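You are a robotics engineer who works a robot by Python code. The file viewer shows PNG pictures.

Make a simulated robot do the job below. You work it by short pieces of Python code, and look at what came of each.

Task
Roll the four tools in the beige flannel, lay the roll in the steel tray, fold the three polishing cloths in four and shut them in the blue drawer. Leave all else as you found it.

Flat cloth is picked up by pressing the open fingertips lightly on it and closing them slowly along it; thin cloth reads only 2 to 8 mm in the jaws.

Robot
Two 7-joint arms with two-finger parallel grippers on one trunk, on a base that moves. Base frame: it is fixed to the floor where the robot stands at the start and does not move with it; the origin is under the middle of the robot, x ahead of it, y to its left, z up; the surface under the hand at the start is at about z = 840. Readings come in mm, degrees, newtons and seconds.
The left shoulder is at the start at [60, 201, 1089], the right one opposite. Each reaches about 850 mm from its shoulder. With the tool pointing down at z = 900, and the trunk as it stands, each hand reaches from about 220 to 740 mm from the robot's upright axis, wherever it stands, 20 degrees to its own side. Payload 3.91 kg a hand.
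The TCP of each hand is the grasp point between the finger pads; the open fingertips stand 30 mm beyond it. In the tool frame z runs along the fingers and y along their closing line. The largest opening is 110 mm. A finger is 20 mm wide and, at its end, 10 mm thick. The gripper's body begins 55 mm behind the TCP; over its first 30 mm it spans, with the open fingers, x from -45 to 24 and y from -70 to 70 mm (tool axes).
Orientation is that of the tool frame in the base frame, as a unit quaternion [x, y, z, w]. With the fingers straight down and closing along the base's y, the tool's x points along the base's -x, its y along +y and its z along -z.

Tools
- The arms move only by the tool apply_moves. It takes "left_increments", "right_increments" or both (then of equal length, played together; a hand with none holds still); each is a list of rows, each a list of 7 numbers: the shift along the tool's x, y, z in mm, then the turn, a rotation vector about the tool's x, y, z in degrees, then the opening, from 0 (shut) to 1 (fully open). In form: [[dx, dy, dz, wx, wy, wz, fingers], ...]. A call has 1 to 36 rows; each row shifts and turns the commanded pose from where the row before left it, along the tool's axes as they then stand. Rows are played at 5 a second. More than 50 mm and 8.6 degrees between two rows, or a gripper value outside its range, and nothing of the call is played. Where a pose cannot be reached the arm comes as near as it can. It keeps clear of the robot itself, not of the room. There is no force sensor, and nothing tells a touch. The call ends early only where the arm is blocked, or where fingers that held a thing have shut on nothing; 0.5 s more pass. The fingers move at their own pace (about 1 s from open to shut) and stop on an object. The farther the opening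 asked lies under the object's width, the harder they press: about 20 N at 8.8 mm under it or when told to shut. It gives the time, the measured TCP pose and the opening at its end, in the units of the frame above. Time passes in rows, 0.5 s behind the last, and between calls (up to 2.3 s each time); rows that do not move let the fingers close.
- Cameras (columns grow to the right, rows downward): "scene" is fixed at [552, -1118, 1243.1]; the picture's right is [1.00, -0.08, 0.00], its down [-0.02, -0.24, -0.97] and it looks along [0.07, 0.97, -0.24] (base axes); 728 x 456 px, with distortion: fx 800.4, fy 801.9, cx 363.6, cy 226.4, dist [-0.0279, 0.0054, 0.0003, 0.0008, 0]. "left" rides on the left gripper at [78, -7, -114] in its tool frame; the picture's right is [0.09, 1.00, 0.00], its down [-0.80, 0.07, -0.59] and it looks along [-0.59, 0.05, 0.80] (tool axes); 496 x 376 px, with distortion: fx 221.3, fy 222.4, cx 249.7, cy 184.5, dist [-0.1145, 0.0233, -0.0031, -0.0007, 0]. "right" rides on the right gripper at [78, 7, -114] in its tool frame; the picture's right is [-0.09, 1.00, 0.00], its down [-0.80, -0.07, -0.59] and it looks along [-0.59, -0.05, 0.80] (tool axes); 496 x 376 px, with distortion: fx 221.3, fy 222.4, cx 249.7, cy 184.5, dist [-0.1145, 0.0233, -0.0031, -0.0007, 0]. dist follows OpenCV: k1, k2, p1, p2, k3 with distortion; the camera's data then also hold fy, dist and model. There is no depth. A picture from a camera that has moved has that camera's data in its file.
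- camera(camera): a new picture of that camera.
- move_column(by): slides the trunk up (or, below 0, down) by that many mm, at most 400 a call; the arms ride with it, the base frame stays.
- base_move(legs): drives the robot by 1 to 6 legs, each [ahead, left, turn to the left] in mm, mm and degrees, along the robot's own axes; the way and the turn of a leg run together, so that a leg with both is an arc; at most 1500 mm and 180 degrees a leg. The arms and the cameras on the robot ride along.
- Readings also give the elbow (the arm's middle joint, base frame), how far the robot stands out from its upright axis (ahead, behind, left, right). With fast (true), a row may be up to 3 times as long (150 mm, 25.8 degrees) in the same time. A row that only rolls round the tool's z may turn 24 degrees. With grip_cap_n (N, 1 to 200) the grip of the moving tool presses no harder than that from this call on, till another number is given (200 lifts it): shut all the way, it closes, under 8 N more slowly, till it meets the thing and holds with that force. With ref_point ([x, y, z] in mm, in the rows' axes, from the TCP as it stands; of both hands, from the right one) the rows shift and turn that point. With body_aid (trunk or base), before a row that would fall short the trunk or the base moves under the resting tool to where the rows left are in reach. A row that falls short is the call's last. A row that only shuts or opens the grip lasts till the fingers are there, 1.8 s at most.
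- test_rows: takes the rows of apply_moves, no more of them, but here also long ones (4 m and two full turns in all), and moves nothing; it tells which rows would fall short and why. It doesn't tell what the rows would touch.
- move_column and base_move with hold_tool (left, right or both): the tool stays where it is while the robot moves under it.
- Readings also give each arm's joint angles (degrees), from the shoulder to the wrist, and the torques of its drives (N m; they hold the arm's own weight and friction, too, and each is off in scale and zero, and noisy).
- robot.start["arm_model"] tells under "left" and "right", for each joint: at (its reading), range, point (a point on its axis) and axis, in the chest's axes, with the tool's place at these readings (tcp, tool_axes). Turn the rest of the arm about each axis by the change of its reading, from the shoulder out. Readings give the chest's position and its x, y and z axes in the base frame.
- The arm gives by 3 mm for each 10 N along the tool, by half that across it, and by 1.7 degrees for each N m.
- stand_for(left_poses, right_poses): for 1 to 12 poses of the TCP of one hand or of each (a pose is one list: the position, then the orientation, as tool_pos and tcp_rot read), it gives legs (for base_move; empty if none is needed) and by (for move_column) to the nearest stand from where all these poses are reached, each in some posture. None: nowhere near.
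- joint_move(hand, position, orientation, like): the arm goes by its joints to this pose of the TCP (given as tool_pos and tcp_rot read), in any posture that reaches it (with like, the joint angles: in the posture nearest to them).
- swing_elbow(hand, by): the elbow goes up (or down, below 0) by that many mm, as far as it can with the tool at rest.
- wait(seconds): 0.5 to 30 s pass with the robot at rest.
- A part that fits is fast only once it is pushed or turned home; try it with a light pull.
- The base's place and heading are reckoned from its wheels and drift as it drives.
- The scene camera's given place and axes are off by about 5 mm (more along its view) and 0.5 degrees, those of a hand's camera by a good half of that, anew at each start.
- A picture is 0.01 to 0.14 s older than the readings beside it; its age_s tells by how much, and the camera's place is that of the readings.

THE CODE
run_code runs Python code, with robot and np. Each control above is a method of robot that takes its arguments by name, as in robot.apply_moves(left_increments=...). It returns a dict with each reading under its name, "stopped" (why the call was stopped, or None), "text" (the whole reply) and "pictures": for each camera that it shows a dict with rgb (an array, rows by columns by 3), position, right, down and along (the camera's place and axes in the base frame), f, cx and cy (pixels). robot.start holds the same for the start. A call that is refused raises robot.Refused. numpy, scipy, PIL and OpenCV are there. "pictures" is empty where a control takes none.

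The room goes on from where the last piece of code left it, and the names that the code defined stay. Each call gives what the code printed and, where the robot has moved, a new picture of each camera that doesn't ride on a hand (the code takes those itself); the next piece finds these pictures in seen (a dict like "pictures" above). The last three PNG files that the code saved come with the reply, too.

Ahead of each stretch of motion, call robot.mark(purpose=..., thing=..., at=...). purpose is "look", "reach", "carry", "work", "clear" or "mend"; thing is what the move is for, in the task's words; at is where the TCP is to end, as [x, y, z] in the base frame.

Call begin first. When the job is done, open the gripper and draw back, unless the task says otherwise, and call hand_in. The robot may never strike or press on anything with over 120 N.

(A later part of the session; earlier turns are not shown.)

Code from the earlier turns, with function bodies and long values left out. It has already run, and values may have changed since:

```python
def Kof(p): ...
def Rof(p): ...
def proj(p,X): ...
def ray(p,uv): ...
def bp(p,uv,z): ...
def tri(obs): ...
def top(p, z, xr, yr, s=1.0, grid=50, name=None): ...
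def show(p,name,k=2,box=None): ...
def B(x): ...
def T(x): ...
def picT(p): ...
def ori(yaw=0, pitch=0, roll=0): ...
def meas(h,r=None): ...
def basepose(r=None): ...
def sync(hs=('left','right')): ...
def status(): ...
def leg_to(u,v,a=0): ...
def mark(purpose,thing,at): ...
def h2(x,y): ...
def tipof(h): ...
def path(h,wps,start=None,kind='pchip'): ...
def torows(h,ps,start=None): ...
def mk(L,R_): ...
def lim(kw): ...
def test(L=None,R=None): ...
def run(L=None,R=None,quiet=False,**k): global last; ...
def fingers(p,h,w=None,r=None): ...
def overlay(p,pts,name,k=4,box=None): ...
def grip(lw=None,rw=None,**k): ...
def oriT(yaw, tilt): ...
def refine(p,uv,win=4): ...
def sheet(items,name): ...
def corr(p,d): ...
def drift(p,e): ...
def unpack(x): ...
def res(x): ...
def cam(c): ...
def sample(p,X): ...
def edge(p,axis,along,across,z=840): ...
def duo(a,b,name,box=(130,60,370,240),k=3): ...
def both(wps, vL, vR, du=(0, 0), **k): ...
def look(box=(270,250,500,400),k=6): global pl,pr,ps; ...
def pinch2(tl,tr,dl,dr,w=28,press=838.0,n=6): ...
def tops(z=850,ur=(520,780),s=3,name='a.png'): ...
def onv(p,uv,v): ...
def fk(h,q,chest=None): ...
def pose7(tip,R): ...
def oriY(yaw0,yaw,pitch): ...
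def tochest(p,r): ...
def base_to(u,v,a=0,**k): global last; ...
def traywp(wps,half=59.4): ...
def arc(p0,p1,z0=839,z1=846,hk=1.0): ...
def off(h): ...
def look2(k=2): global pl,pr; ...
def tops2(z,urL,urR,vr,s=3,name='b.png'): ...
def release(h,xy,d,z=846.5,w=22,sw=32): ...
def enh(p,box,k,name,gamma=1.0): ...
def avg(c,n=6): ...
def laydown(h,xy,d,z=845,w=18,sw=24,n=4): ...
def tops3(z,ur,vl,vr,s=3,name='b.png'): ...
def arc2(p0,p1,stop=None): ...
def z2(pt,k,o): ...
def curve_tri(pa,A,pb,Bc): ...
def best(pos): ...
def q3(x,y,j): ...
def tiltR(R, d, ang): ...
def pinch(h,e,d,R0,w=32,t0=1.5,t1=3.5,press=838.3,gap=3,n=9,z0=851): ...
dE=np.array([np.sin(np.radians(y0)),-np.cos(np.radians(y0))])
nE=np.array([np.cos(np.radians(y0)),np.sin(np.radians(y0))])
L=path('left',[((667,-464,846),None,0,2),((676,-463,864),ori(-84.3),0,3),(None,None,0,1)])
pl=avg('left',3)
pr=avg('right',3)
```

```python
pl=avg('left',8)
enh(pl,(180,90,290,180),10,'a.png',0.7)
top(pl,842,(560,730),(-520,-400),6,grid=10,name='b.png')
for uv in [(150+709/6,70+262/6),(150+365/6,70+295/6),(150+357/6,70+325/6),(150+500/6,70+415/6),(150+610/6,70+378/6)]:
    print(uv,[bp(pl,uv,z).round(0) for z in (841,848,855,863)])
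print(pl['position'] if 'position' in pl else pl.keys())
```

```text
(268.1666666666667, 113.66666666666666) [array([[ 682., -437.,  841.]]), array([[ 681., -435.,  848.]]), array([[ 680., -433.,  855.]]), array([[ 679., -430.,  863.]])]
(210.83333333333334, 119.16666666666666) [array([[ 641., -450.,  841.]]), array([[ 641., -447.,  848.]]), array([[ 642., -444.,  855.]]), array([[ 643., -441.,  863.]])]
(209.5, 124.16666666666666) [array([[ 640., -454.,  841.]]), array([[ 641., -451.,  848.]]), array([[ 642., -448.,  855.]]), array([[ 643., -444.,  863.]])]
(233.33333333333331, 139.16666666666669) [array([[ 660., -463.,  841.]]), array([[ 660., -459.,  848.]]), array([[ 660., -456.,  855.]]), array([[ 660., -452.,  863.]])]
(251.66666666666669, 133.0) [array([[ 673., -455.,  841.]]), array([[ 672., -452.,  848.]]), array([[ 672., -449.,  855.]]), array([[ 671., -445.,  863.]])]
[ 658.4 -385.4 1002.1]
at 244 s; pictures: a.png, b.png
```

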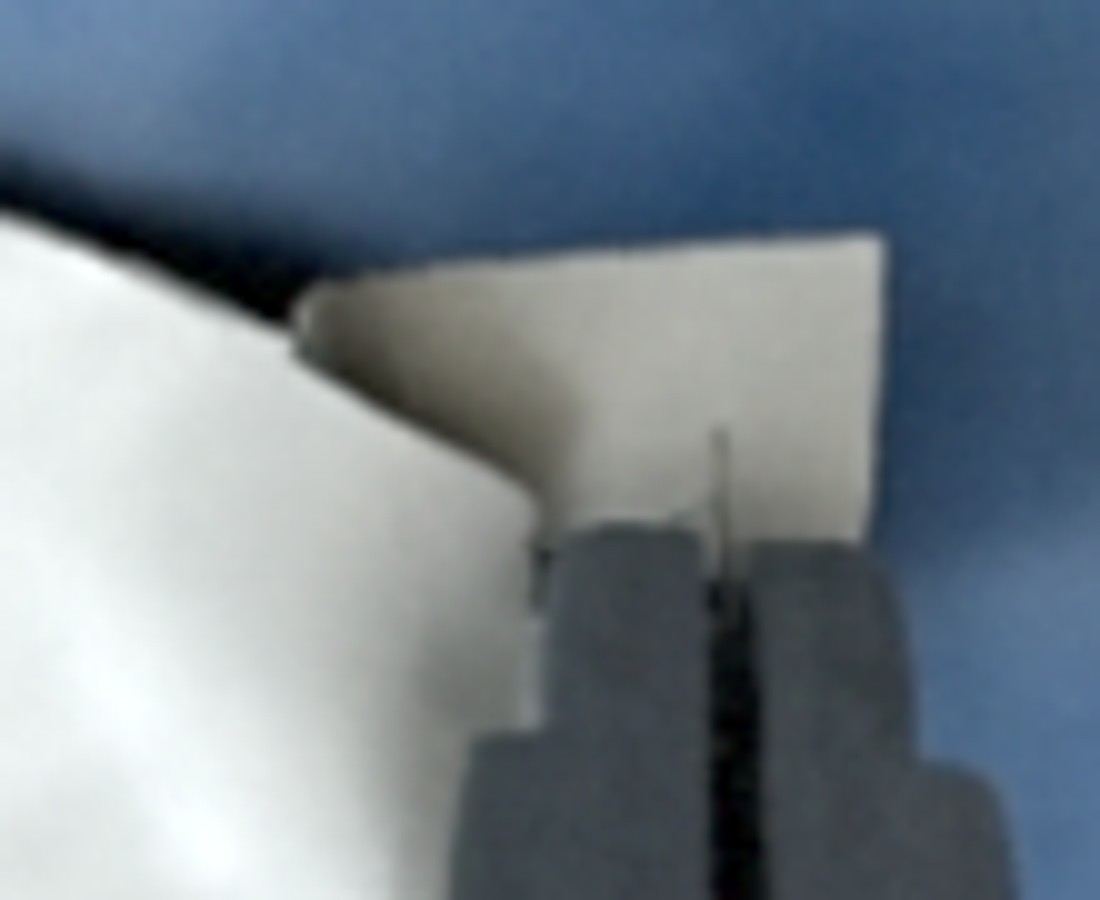

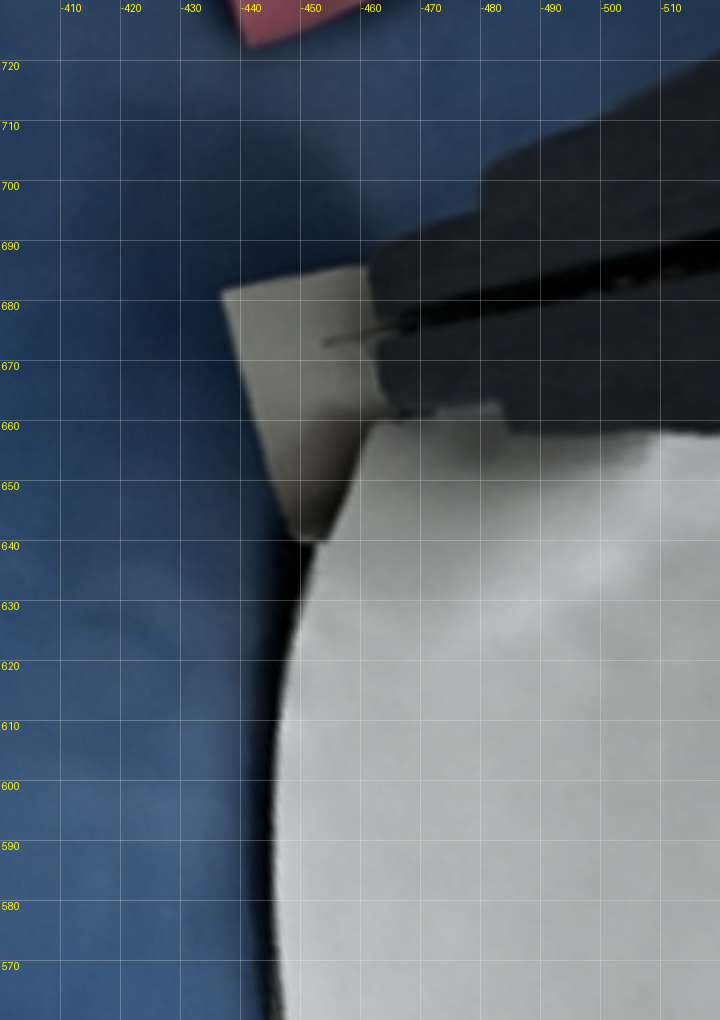

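```python
mark('work','white polishing cloth',(684,-560,918))
R=path('right',[((684,-562,847),None,0,1),((683,-560,888),ori(95.7),0,4),(None,None,0,1)])
run(None,R)
pl=avg('left',4);pr=avg('right',3)
duo(pl,pr,'a.png',box=(0,0,496,376),k=2)
enh(pl,(150,70,330,220),6,'b.png',0.8)
```

```text
t 245.0 base [ 137.5 -514.5   -0. ] chest z 1089.0 stopped None
left tcp [ 675.4 -463.5  893.7] tip [ 675.3 -463.9  863.7] err [-0.6 -0.5 -0.3] [-0.6  0.3 -0. ] w 1.8 q [-11.8, 56.6, 7.5, 80.2, -31.4, 53.7, -46.7] tq [-5.28, -24.07, 0.9, -4.44, -0.3, 0.41, -0.07]
right tcp [ 684.9 -559.8  917.6] tip [ 684.8 -559.8  887.6] err [ 1.9  0.2 -0.4] [-0.   0.2 -0.5] w 3.0 q [-9.9, 56.9, 14.5, 76.4, -36.5, 60.2, -54.7] tq [-5.98, -12.86, 3.01, -5.63, -0.37, 0.55, -0.03]
at 245 s; pictures: scene, a.png, b.png
```

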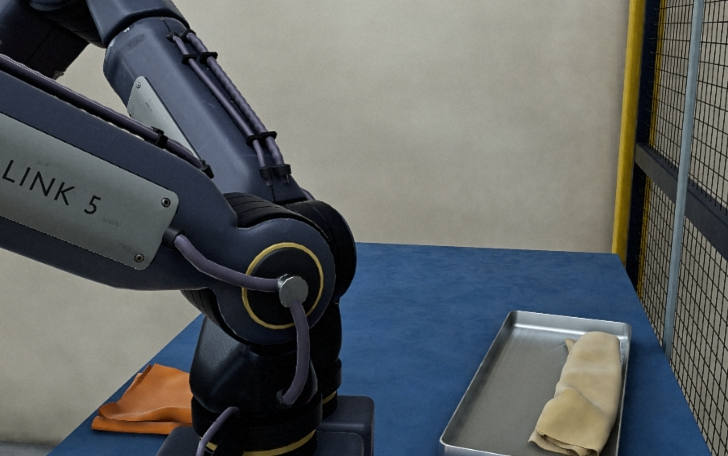

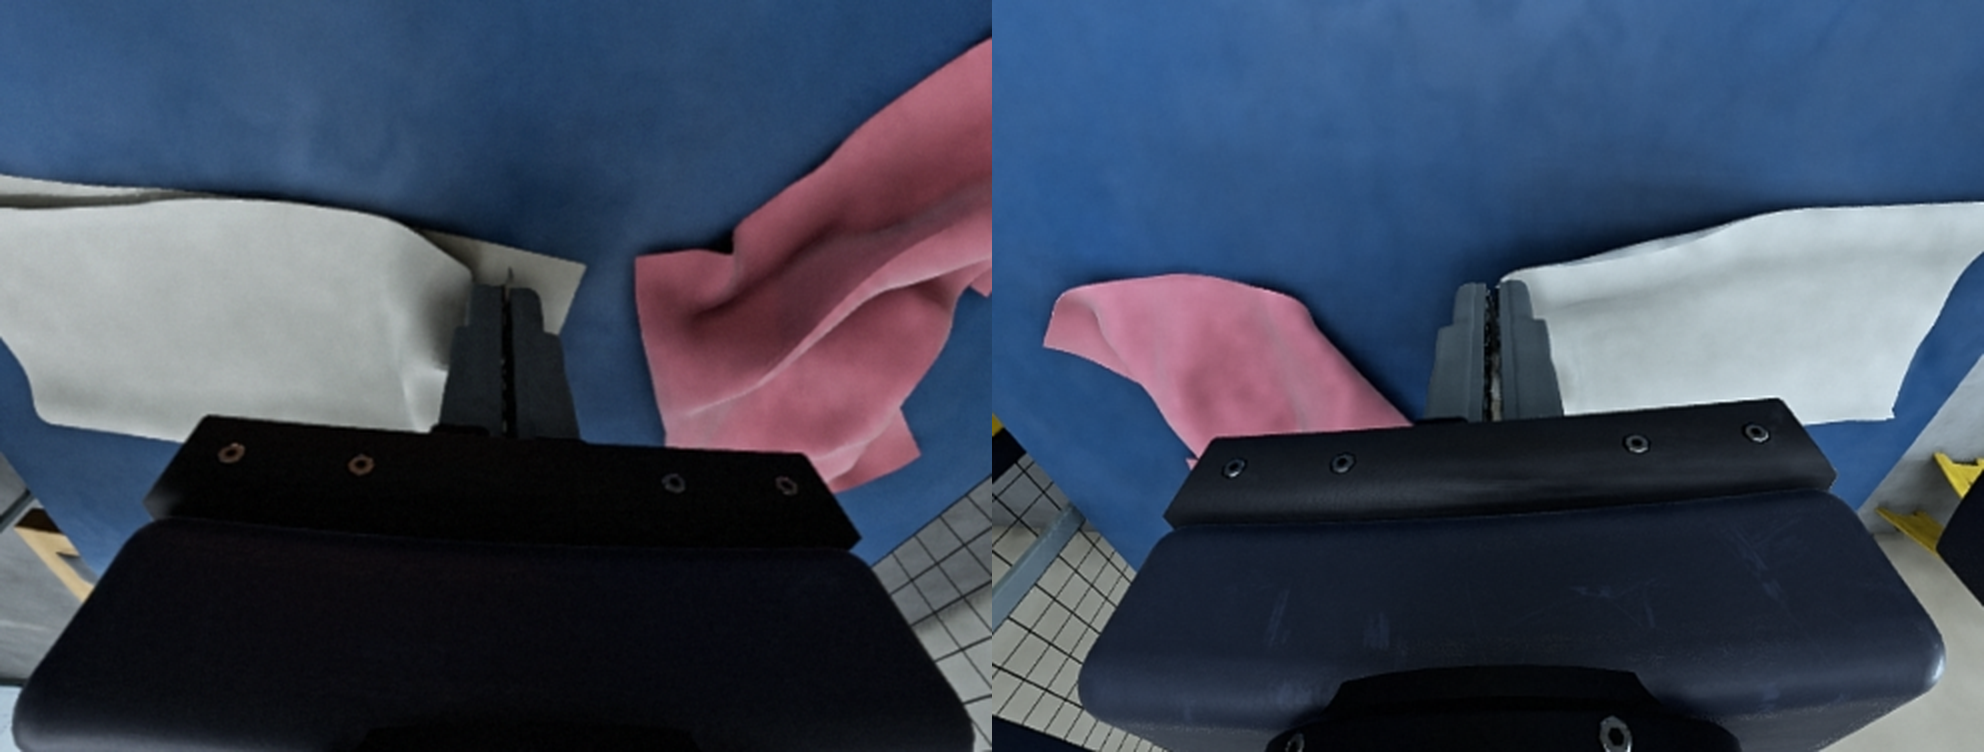

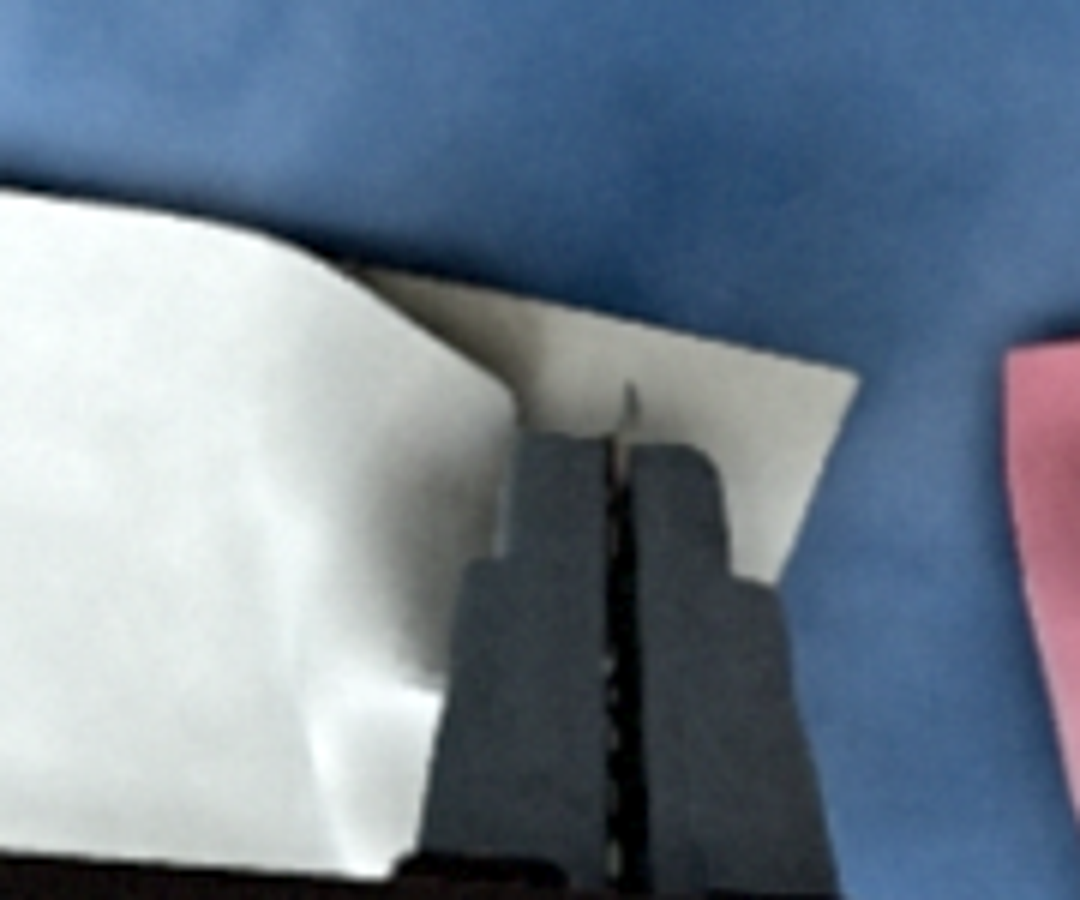

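```python
top(pl,842,(580,740),(-540,-400),6,grid=10,name='b.png')
for uv in [(150+860/6,70+377/6),(150+815/6,70+480/6),(150+778/6,70+585/6),(150+630/6,70+382/6)]:
    print(uv,[bp(pl,uv,z).round(0) for z in (841,848,855,863,875)])
print(tipof('left'),off('left'),nE,dE)
```

```text
(293.33333333333337, 132.83333333333334) [array([[ 705., -449.,  841.]]), array([[ 703., -447.,  848.]]), array([[ 701., -444.,  855.]]), array([[ 699., -441.,  863.]]), array([[ 695., -436.,  875.]])]
(285.83333333333337, 150.0) [array([[ 704., -465.,  841.]]), array([[ 702., -462.,  848.]]), array([[ 700., -458.,  855.]]), array([[ 697., -454.,  863.]]), array([[ 694., -448.,  875.]])]
(279.66666666666663, 167.5) [array([[ 703., -482.,  841.]]), array([[ 701., -478.,  848.]]), array([[ 699., -474.,  855.]]), array([[ 697., -469.,  863.]]), array([[ 694., -462.,  875.]])]
(255.0, 133.66666666666666) [array([[ 676., -456.,  841.]]), array([[ 675., -453.,  848.]]), array([[ 674., -450.,  855.]]), array([[ 674., -446.,  863.]]), array([[ 672., -441.,  875.]])]
[ 676. -463.  864.] [0.6 0.5] [1.  0.1] [ 0.1 -1. ]
at 245 s; pictures: b.png
```

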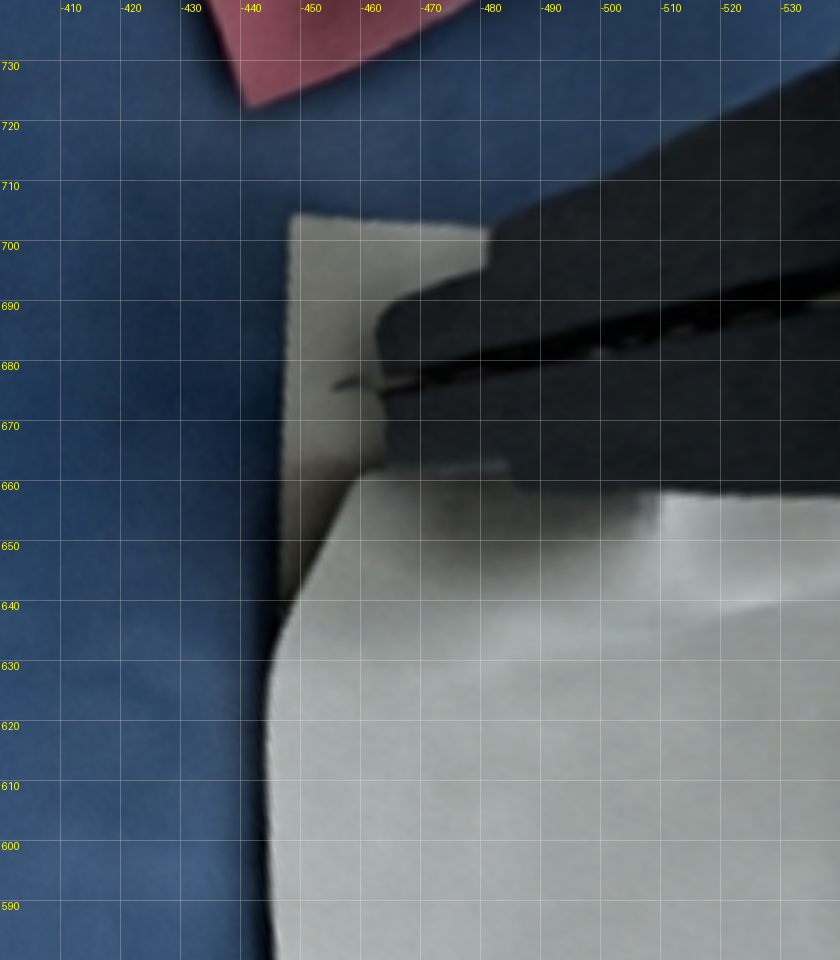

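```python
mark('mend','white polishing cloth',(676,-465,871))
R0=ori(-88); d=np.array([-1,-0.035]); d/=np.linalg.norm(d)
w=36; c=np.array([709,-464.5])+d*w/2+off('left')
Ra,Rb=tiltR(R0,d,1.4),tiltR(R0,d,3.5)
L=path('left',[((*(c+d*9),863),None,18,2),((*c,860),Ra,w,3),((*c,858),Ra,w,1),((*c,838.6),Ra,w,3),(None,None,None,1)])
test(L,None)
run(L,None)
pl=avg('left',4)
enh(pl,(150,70,330,220),6,'b.png',0.8)
```

```text
{'left_increments': (np.float64(8.7), np.float64(1.3), 10)}
every row is in reach
t 247.1 base [ 137.5 -514.5   -0. ] chest z 1089.2 stopped None
left tcp [ 691.6 -464.3  871.3] tip [ 690.7 -464.5  841.3] err [-0.8  0.3  2.7] [-0.3  0.2  0.3] w 36.2 q [-10.3, 61.7, 8.2, 74.3, -31.8, 55.6, -51.9] tq [-4.79, -19.62, 1.05, -3.51, -0.23, -0.12, -0.13]
right tcp [ 684.6 -560.9  918.1] tip [ 684.6 -560.9  888.1] err [ 1.6 -0.9  0.1] [-0.   0.2 -0.5] w 3.0 q [-9.8, 56.9, 14.5, 76.4, -36.5, 60.3, -54.8] tq [-6.37, -12.17, 3.4, -5.15, -0.08, 0.05, -0.05]
at 247 s; pictures: scene, b.png
```

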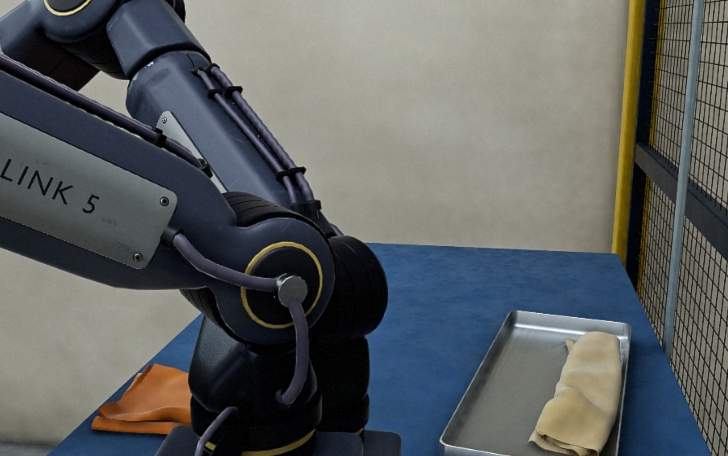

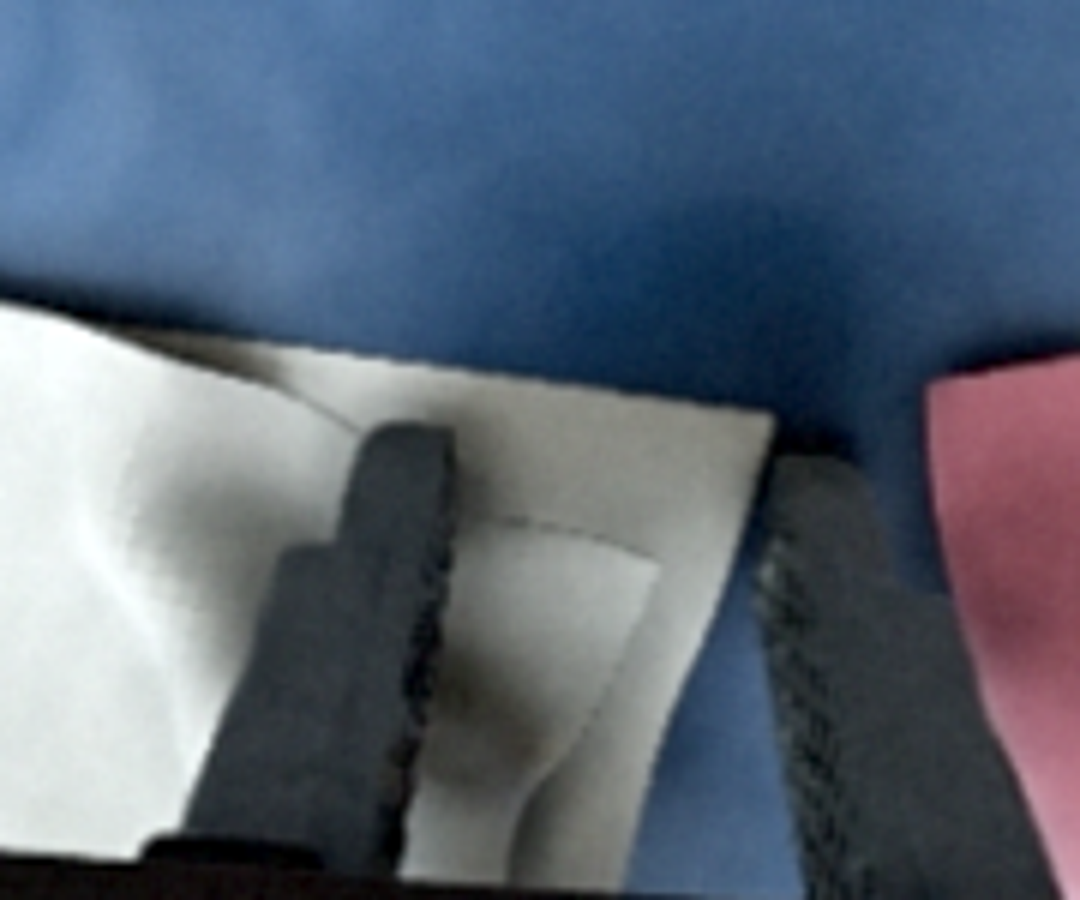

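```python
top(pl,843,(640,740),(-520,-430),8,grid=10,name='b.png')
for uv in [(150+775/6,70+415/6),(150+658/6,70+565/6),(150+520/6,70+520/6),(150+560/6,70+755/6),(150+690/6,70+660/6),(150+640/6,70+830/6)]:
    print(np.round(uv),[bp(pl,uv,z).round(0) for z in (841,846,851,858)])
```

```text
[279. 139.] [array([[ 707., -448.,  841.]]), array([[ 706., -446.,  846.]]), array([[ 705., -444.,  851.]]), array([[ 704., -441.,  858.]])]
[260. 164.] [array([[ 697., -470.,  841.]]), array([[ 696., -467.,  846.]]), array([[ 696., -464.,  851.]]), array([[ 695., -460.,  858.]])]
[237. 157.] [array([[ 679., -466.,  841.]]), array([[ 679., -463.,  846.]]), array([[ 680., -460.,  851.]]), array([[ 680., -456.,  858.]])]
[243. 196.] [array([[ 688., -502.,  841.]]), array([[ 688., -497.,  846.]]), array([[ 688., -493.,  851.]]), array([[ 688., -487.,  858.]])]
[265. 180.] [array([[ 703., -483.,  841.]]), array([[ 702., -480.,  846.]]), array([[ 702., -476.,  851.]]), array([[ 700., -471.,  858.]])]
[257. 208.] [array([[ 701., -513.,  841.]]), array([[ 700., -509.,  846.]]), array([[ 700., -504.,  851.]]), array([[ 699., -498.,  858.]])]
at 247 s; pictures: b.png
```

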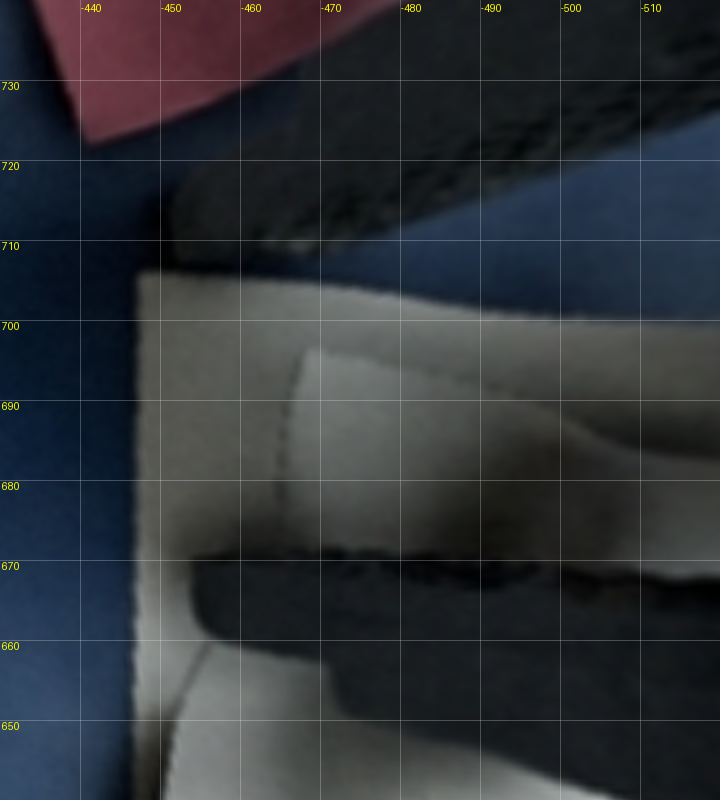

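```python
mark('work','white polishing cloth',(672,-463,915))
L=path('left',[((*(c+d*(w/2-1)),839.2),Rb,0,9),(None,None,0,3)],kind='lin')
L+=path('left',[((674,-464,845),None,0,1),((674,-462,868),ori(-85),0,3),(None,None,0,1)],start=L[-1])
run(L,None)
pl=avg('left',4);pr=avg('right',2)
duo(pl,pr,'a.png',box=(0,0,496,376),k=2)
enh(pl,(150,70,330,220),6,'b.png',0.8)
```

```text
t 250.7 base [ 137.5 -514.5   -0. ] chest z 1089.0 stopped None
left tcp [ 672.5 -461.7  897. ] tip [ 672.4 -461.7  867. ] err [-1.5  0.3 -1. ] [-0.   0.2 -0. ] w 2.5 q [-12.2, 55.9, 7.2, 81.0, -31.8, 53.9, -46.9] tq [-6.7, -23.23, 1.86, -5.4, -0.01, 0.13, -0.07]
right tcp [ 685.1 -560.9  918.1] tip [ 685.  -561.   888.1] err [ 2.1 -0.9  0.1] [-0.1  0.1 -0.5] w 3.0 q [-9.8, 56.8, 14.5, 76.4, -36.5, 60.3, -54.8] tq [-6.59, -12.2, 3.44, -4.96, -0.04, 0.03, -0.03]
at 251 s; pictures: scene, a.png, b.png
```

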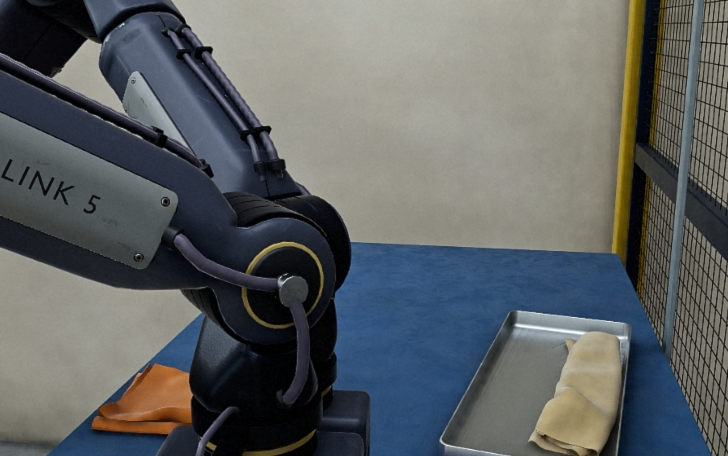

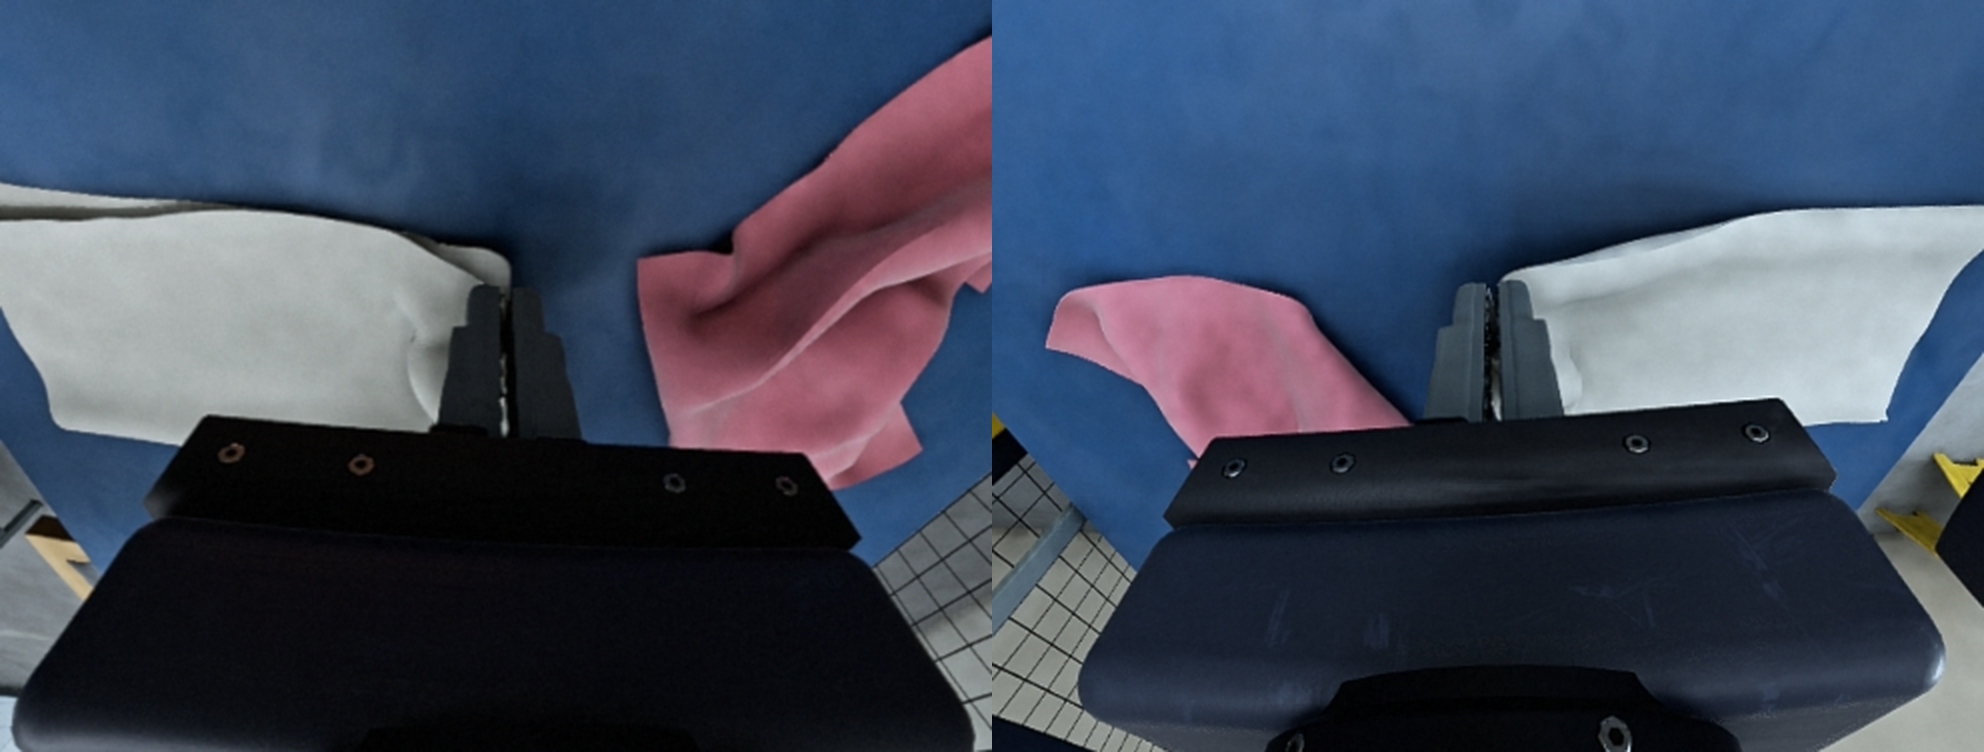

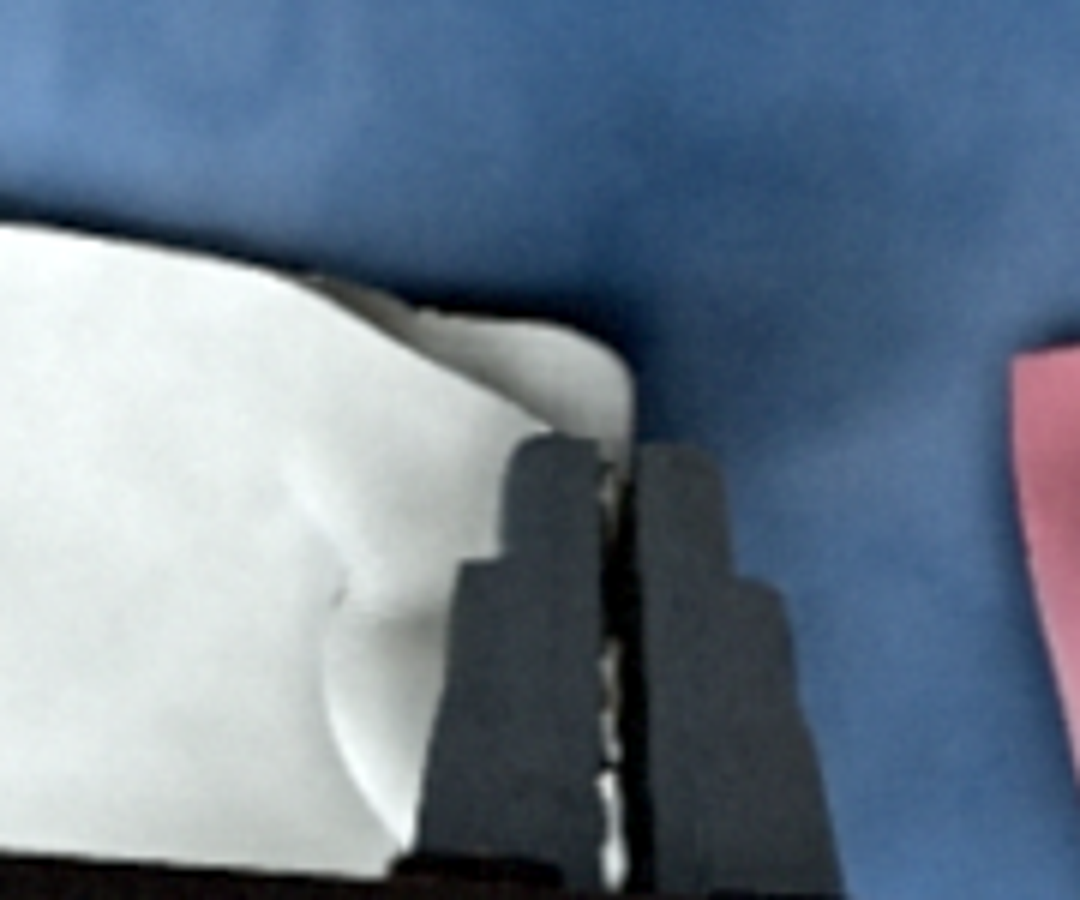

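```python
tops3(842,(380,720),(-620,-400),(-640,-420),s=3)
```

```text
at 251 s; pictures: b.png
```

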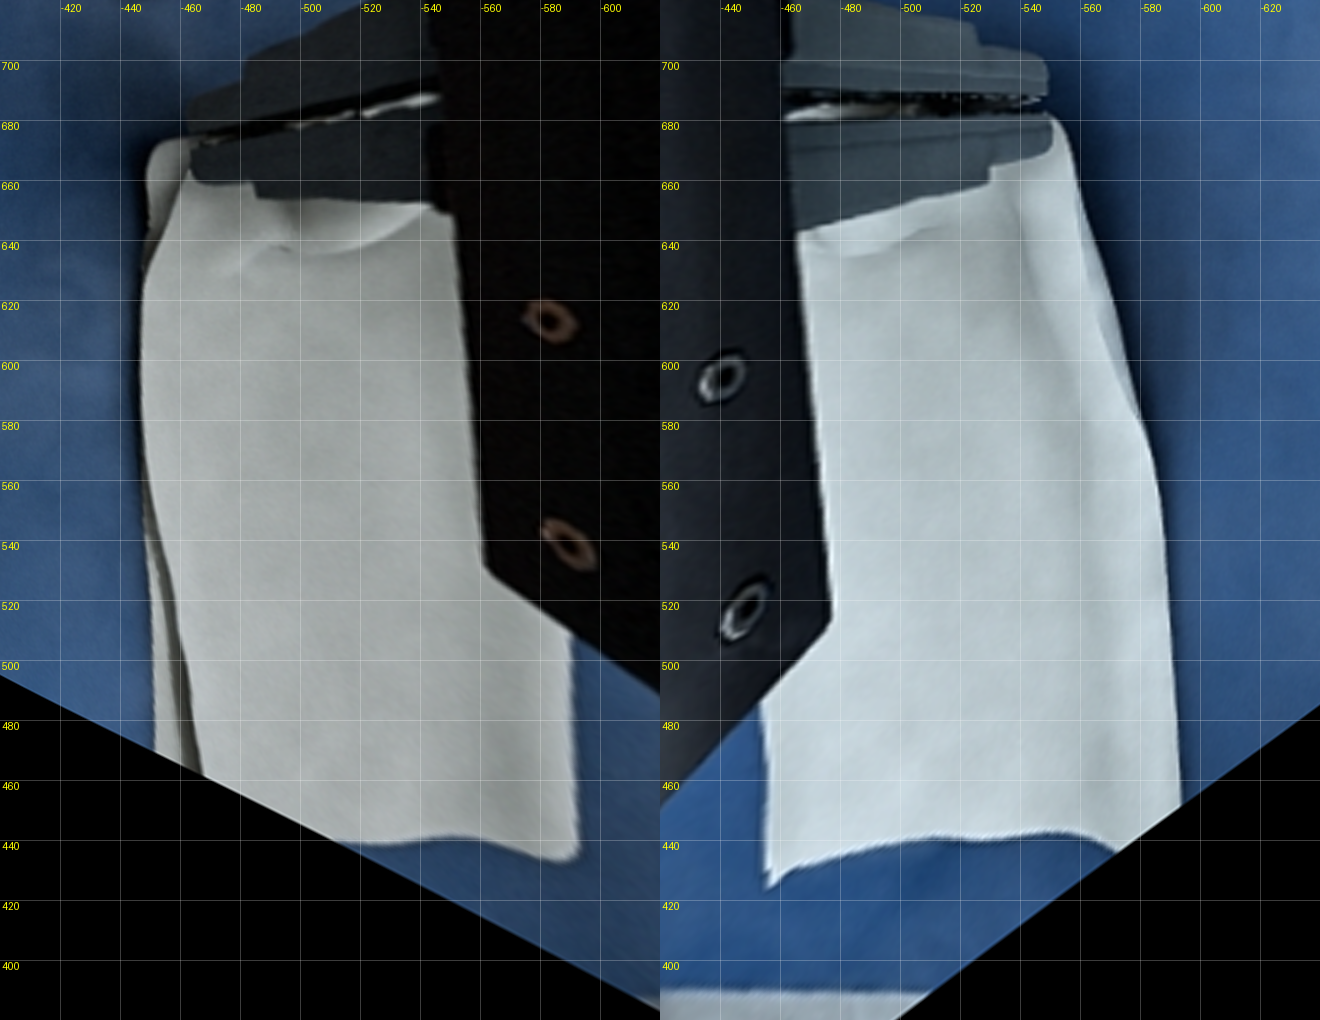

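```python
mark('work','white polishing cloth',(463,-471,876))
pL0,pL1=np.array([674.,-462]),np.array([463.,-471])+off('left')*0.5
pR0,pR1=np.array([687.,-562]),np.array([468.,-577])
aL=arc2(pL0,pL1); aR=arc2(pR0,pR1)
wl=[(aL[1][0],ori(-86),0,4)]+[(p,None,0,n) for p,n in aL[2:]]
wr=[(aR[1][0],ori(94),0,4)]+[(p,None,0,n) for p,n in aR[2:]]
L=path('left',wl);R=path('right',wr)
print([np.round(w_[0]) for w_ in wl],[np.round(w_[0]) for w_ in wr])
r=test(L,R)
if 'every row' in r['text']:
    run(L,R); pl=avg('left',3);pr=avg('right',3)
    duo(pl,pr,'a.png',box=(0,0,496,376),k=2); tops3(842,(380,640),(-620,-400),(-640,-420),s=3)
```

```text
[array([ 617., -464.,  905.]), array([ 569., -467.,  930.]), array([ 531., -468.,  915.]), array([ 499., -470.,  887.])] [array([ 628., -566.,  908.]), array([ 578., -570.,  934.]), array([ 538., -572.,  918.]), array([ 505., -574.,  889.])]
{'left_increments': (np.float64(21.5), np.float64(0.3), 11), 'right_increments': (np.float64(22.5), np.float64(0.4), 11)}
every row is in reach
t 253.3 base [ 137.5 -514.5   -0. ] chest z 1088.7 stopped None
left tcp [ 497.7 -469.2  917.1] tip [ 497.6 -469.2  887.1] err [-1.8  0.4 -0.1] [-0.   0.2 -0.1] w 2.5 q [-22.8, 38.6, 5.9, 117.7, -35.3, 39.1, -27.5] tq [-4.99, -16.23, 1.38, -3.67, -0.06, -0.09, -0.03]
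right tcp [ 507.2 -574.3  919.5] tip [ 507.2 -574.3  889.5] err [1.9 0.2 0.3] [ 0.   0.  -0.1] w 3.0 q [-14.8, 38.7, 13.4, 116.8, -41.1, 42.5, -33.3] tq [-3.89, -8.08, 2.74, -3.14, -0.1, 0.06, -0.05]
at 253 s; pictures: scene, a.png, b.png
```

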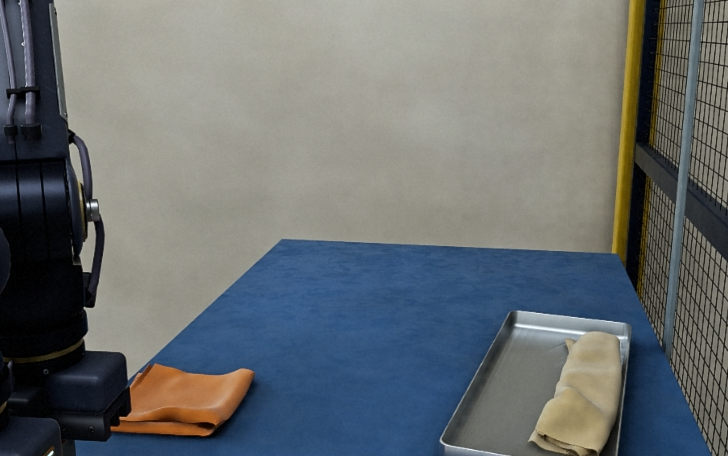

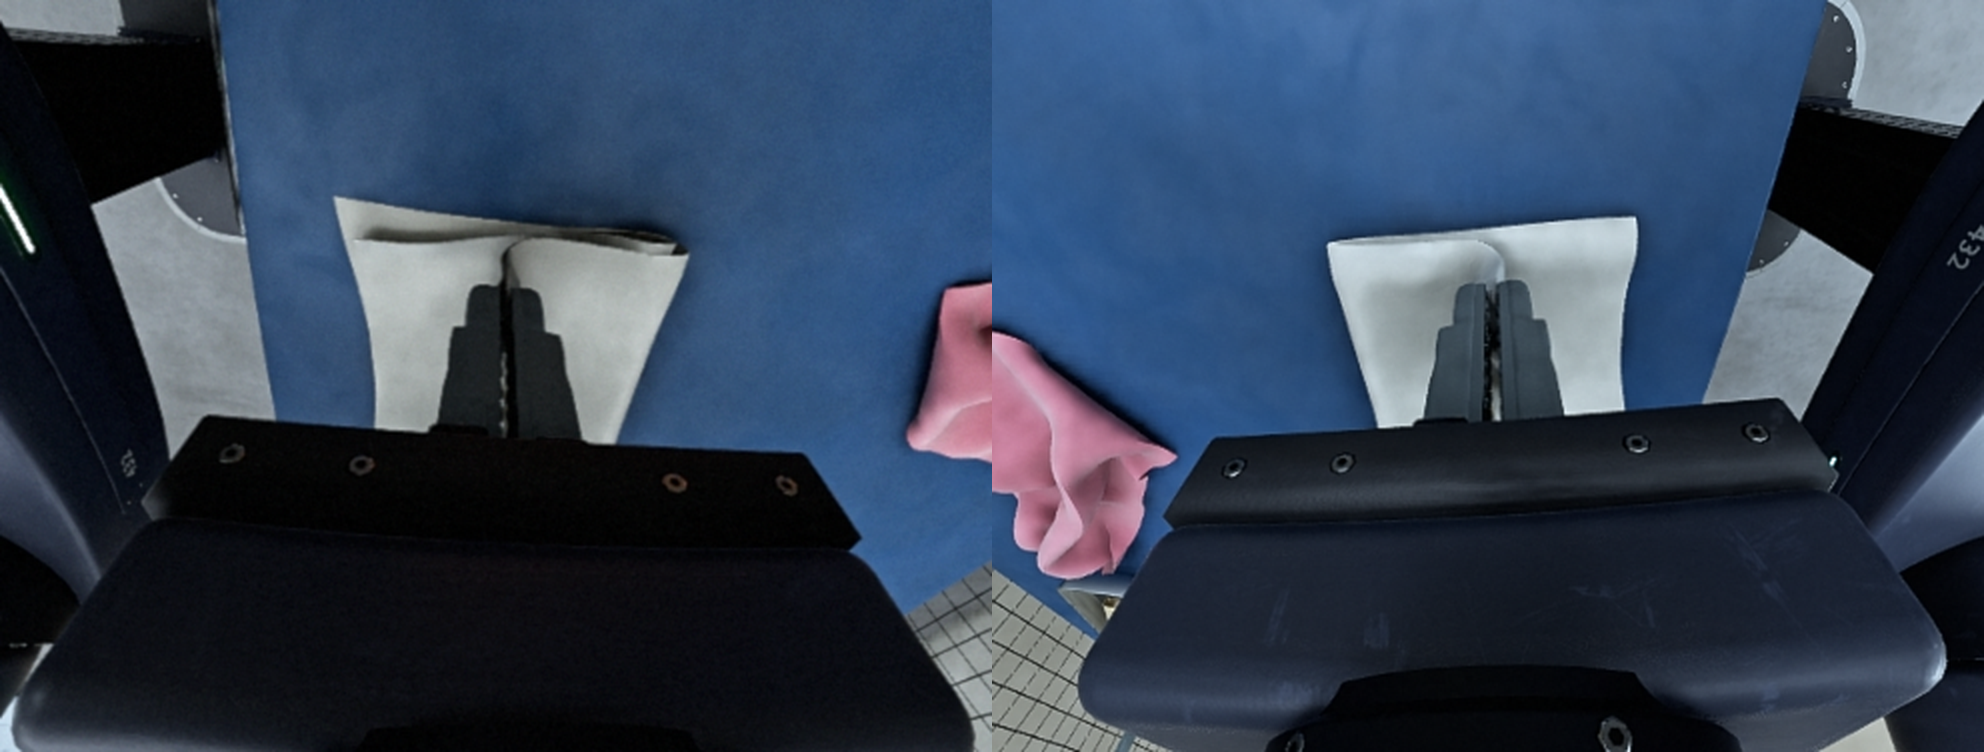

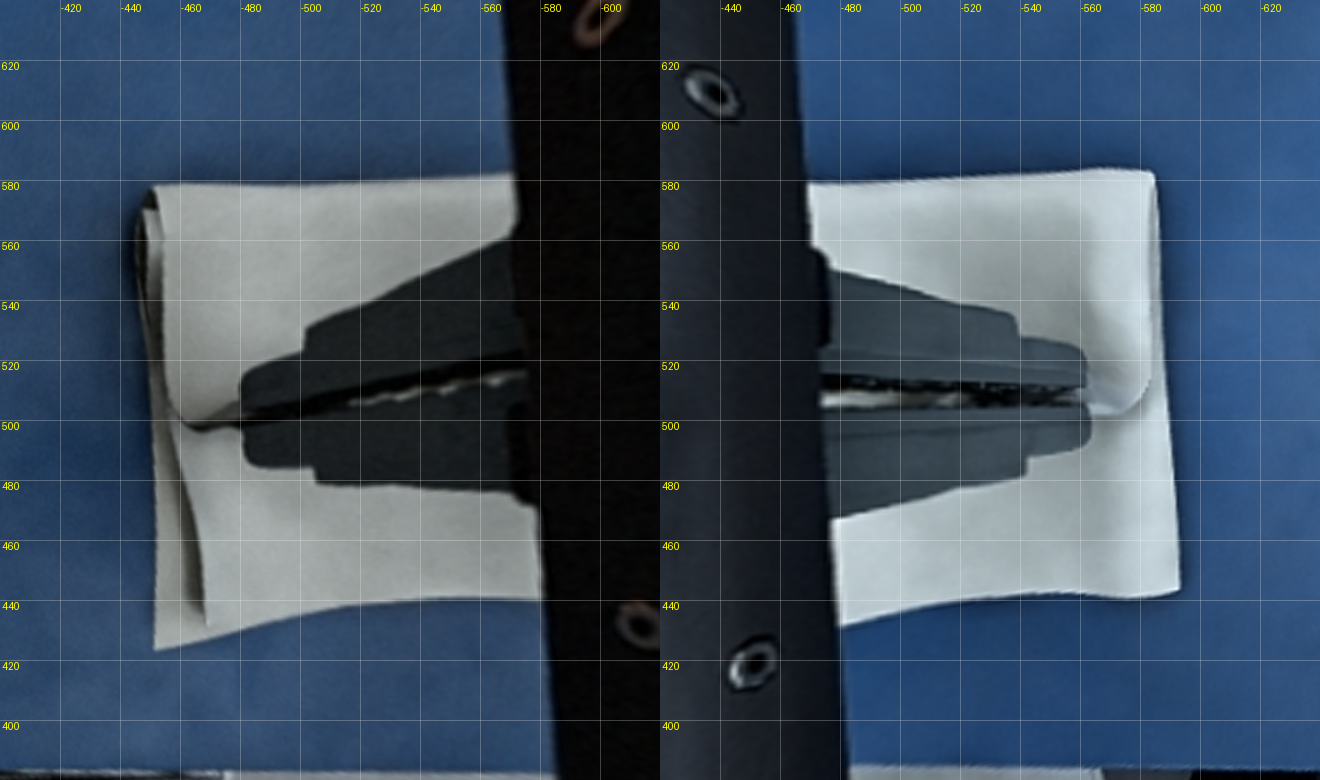

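```python
mark('work','white polishing cloth',(430,-472,905))
dd=np.array([-1,-0.07]); dd/=np.linalg.norm(dd)
xl=np.array([465,-468.5])+off('left'); xr=np.array([473,-577.])+off('right')
L=laydown('left',xl,dd,z=846.5,w=22,sw=32,n=3); R=laydown('right',xr,dd,z=846.3,w=22,sw=32,n=3)
r=test(L,R)
if 'every row' in r['text']:
    run(L,R); pl=avg('left',3);pr=avg('right',3)
    duo(pl,pr,'a.png',box=(0,0,496,376),k=2); tops3(843,(380,640),(-620,-400),(-640,-420),s=3)
```

```text
{'left_increments': (np.float64(20.3), np.float64(0.0), 14), 'right_increments': (np.float64(20.3), np.float64(0.0), 14)}
every row is in reach
t 262.7 base [ 137.5 -514.5   -0. ] chest z 1088.7 stopped None
left tcp [ 429.3 -471.7  906.1] tip [ 429.2 -471.8  876.1] err [-1.6 -0.3 -0.4] [-0.   0.2 -0.1] w 29.8 q [-30.8, 36.8, 3.5, 129.3, -37.8, 31.2, -16.6] tq [-3.79, -13.41, 0.98, -3.01, 0.0, 0.01, -0.08]
right tcp [ 437.1 -579.1  906.9] tip [ 437.  -579.3  876.9] err [1.9 0.6 0.6] [-0.4  0.2 -0.1] w 30.0 q [-21.5, 35.9, 10.4, 129.6, -45.0, 34.5, -21.8] tq [-3.9, -7.08, 2.57, -2.72, 0.07, 0.24, -0.02]
at 263 s; pictures: scene, a.png, b.png
```

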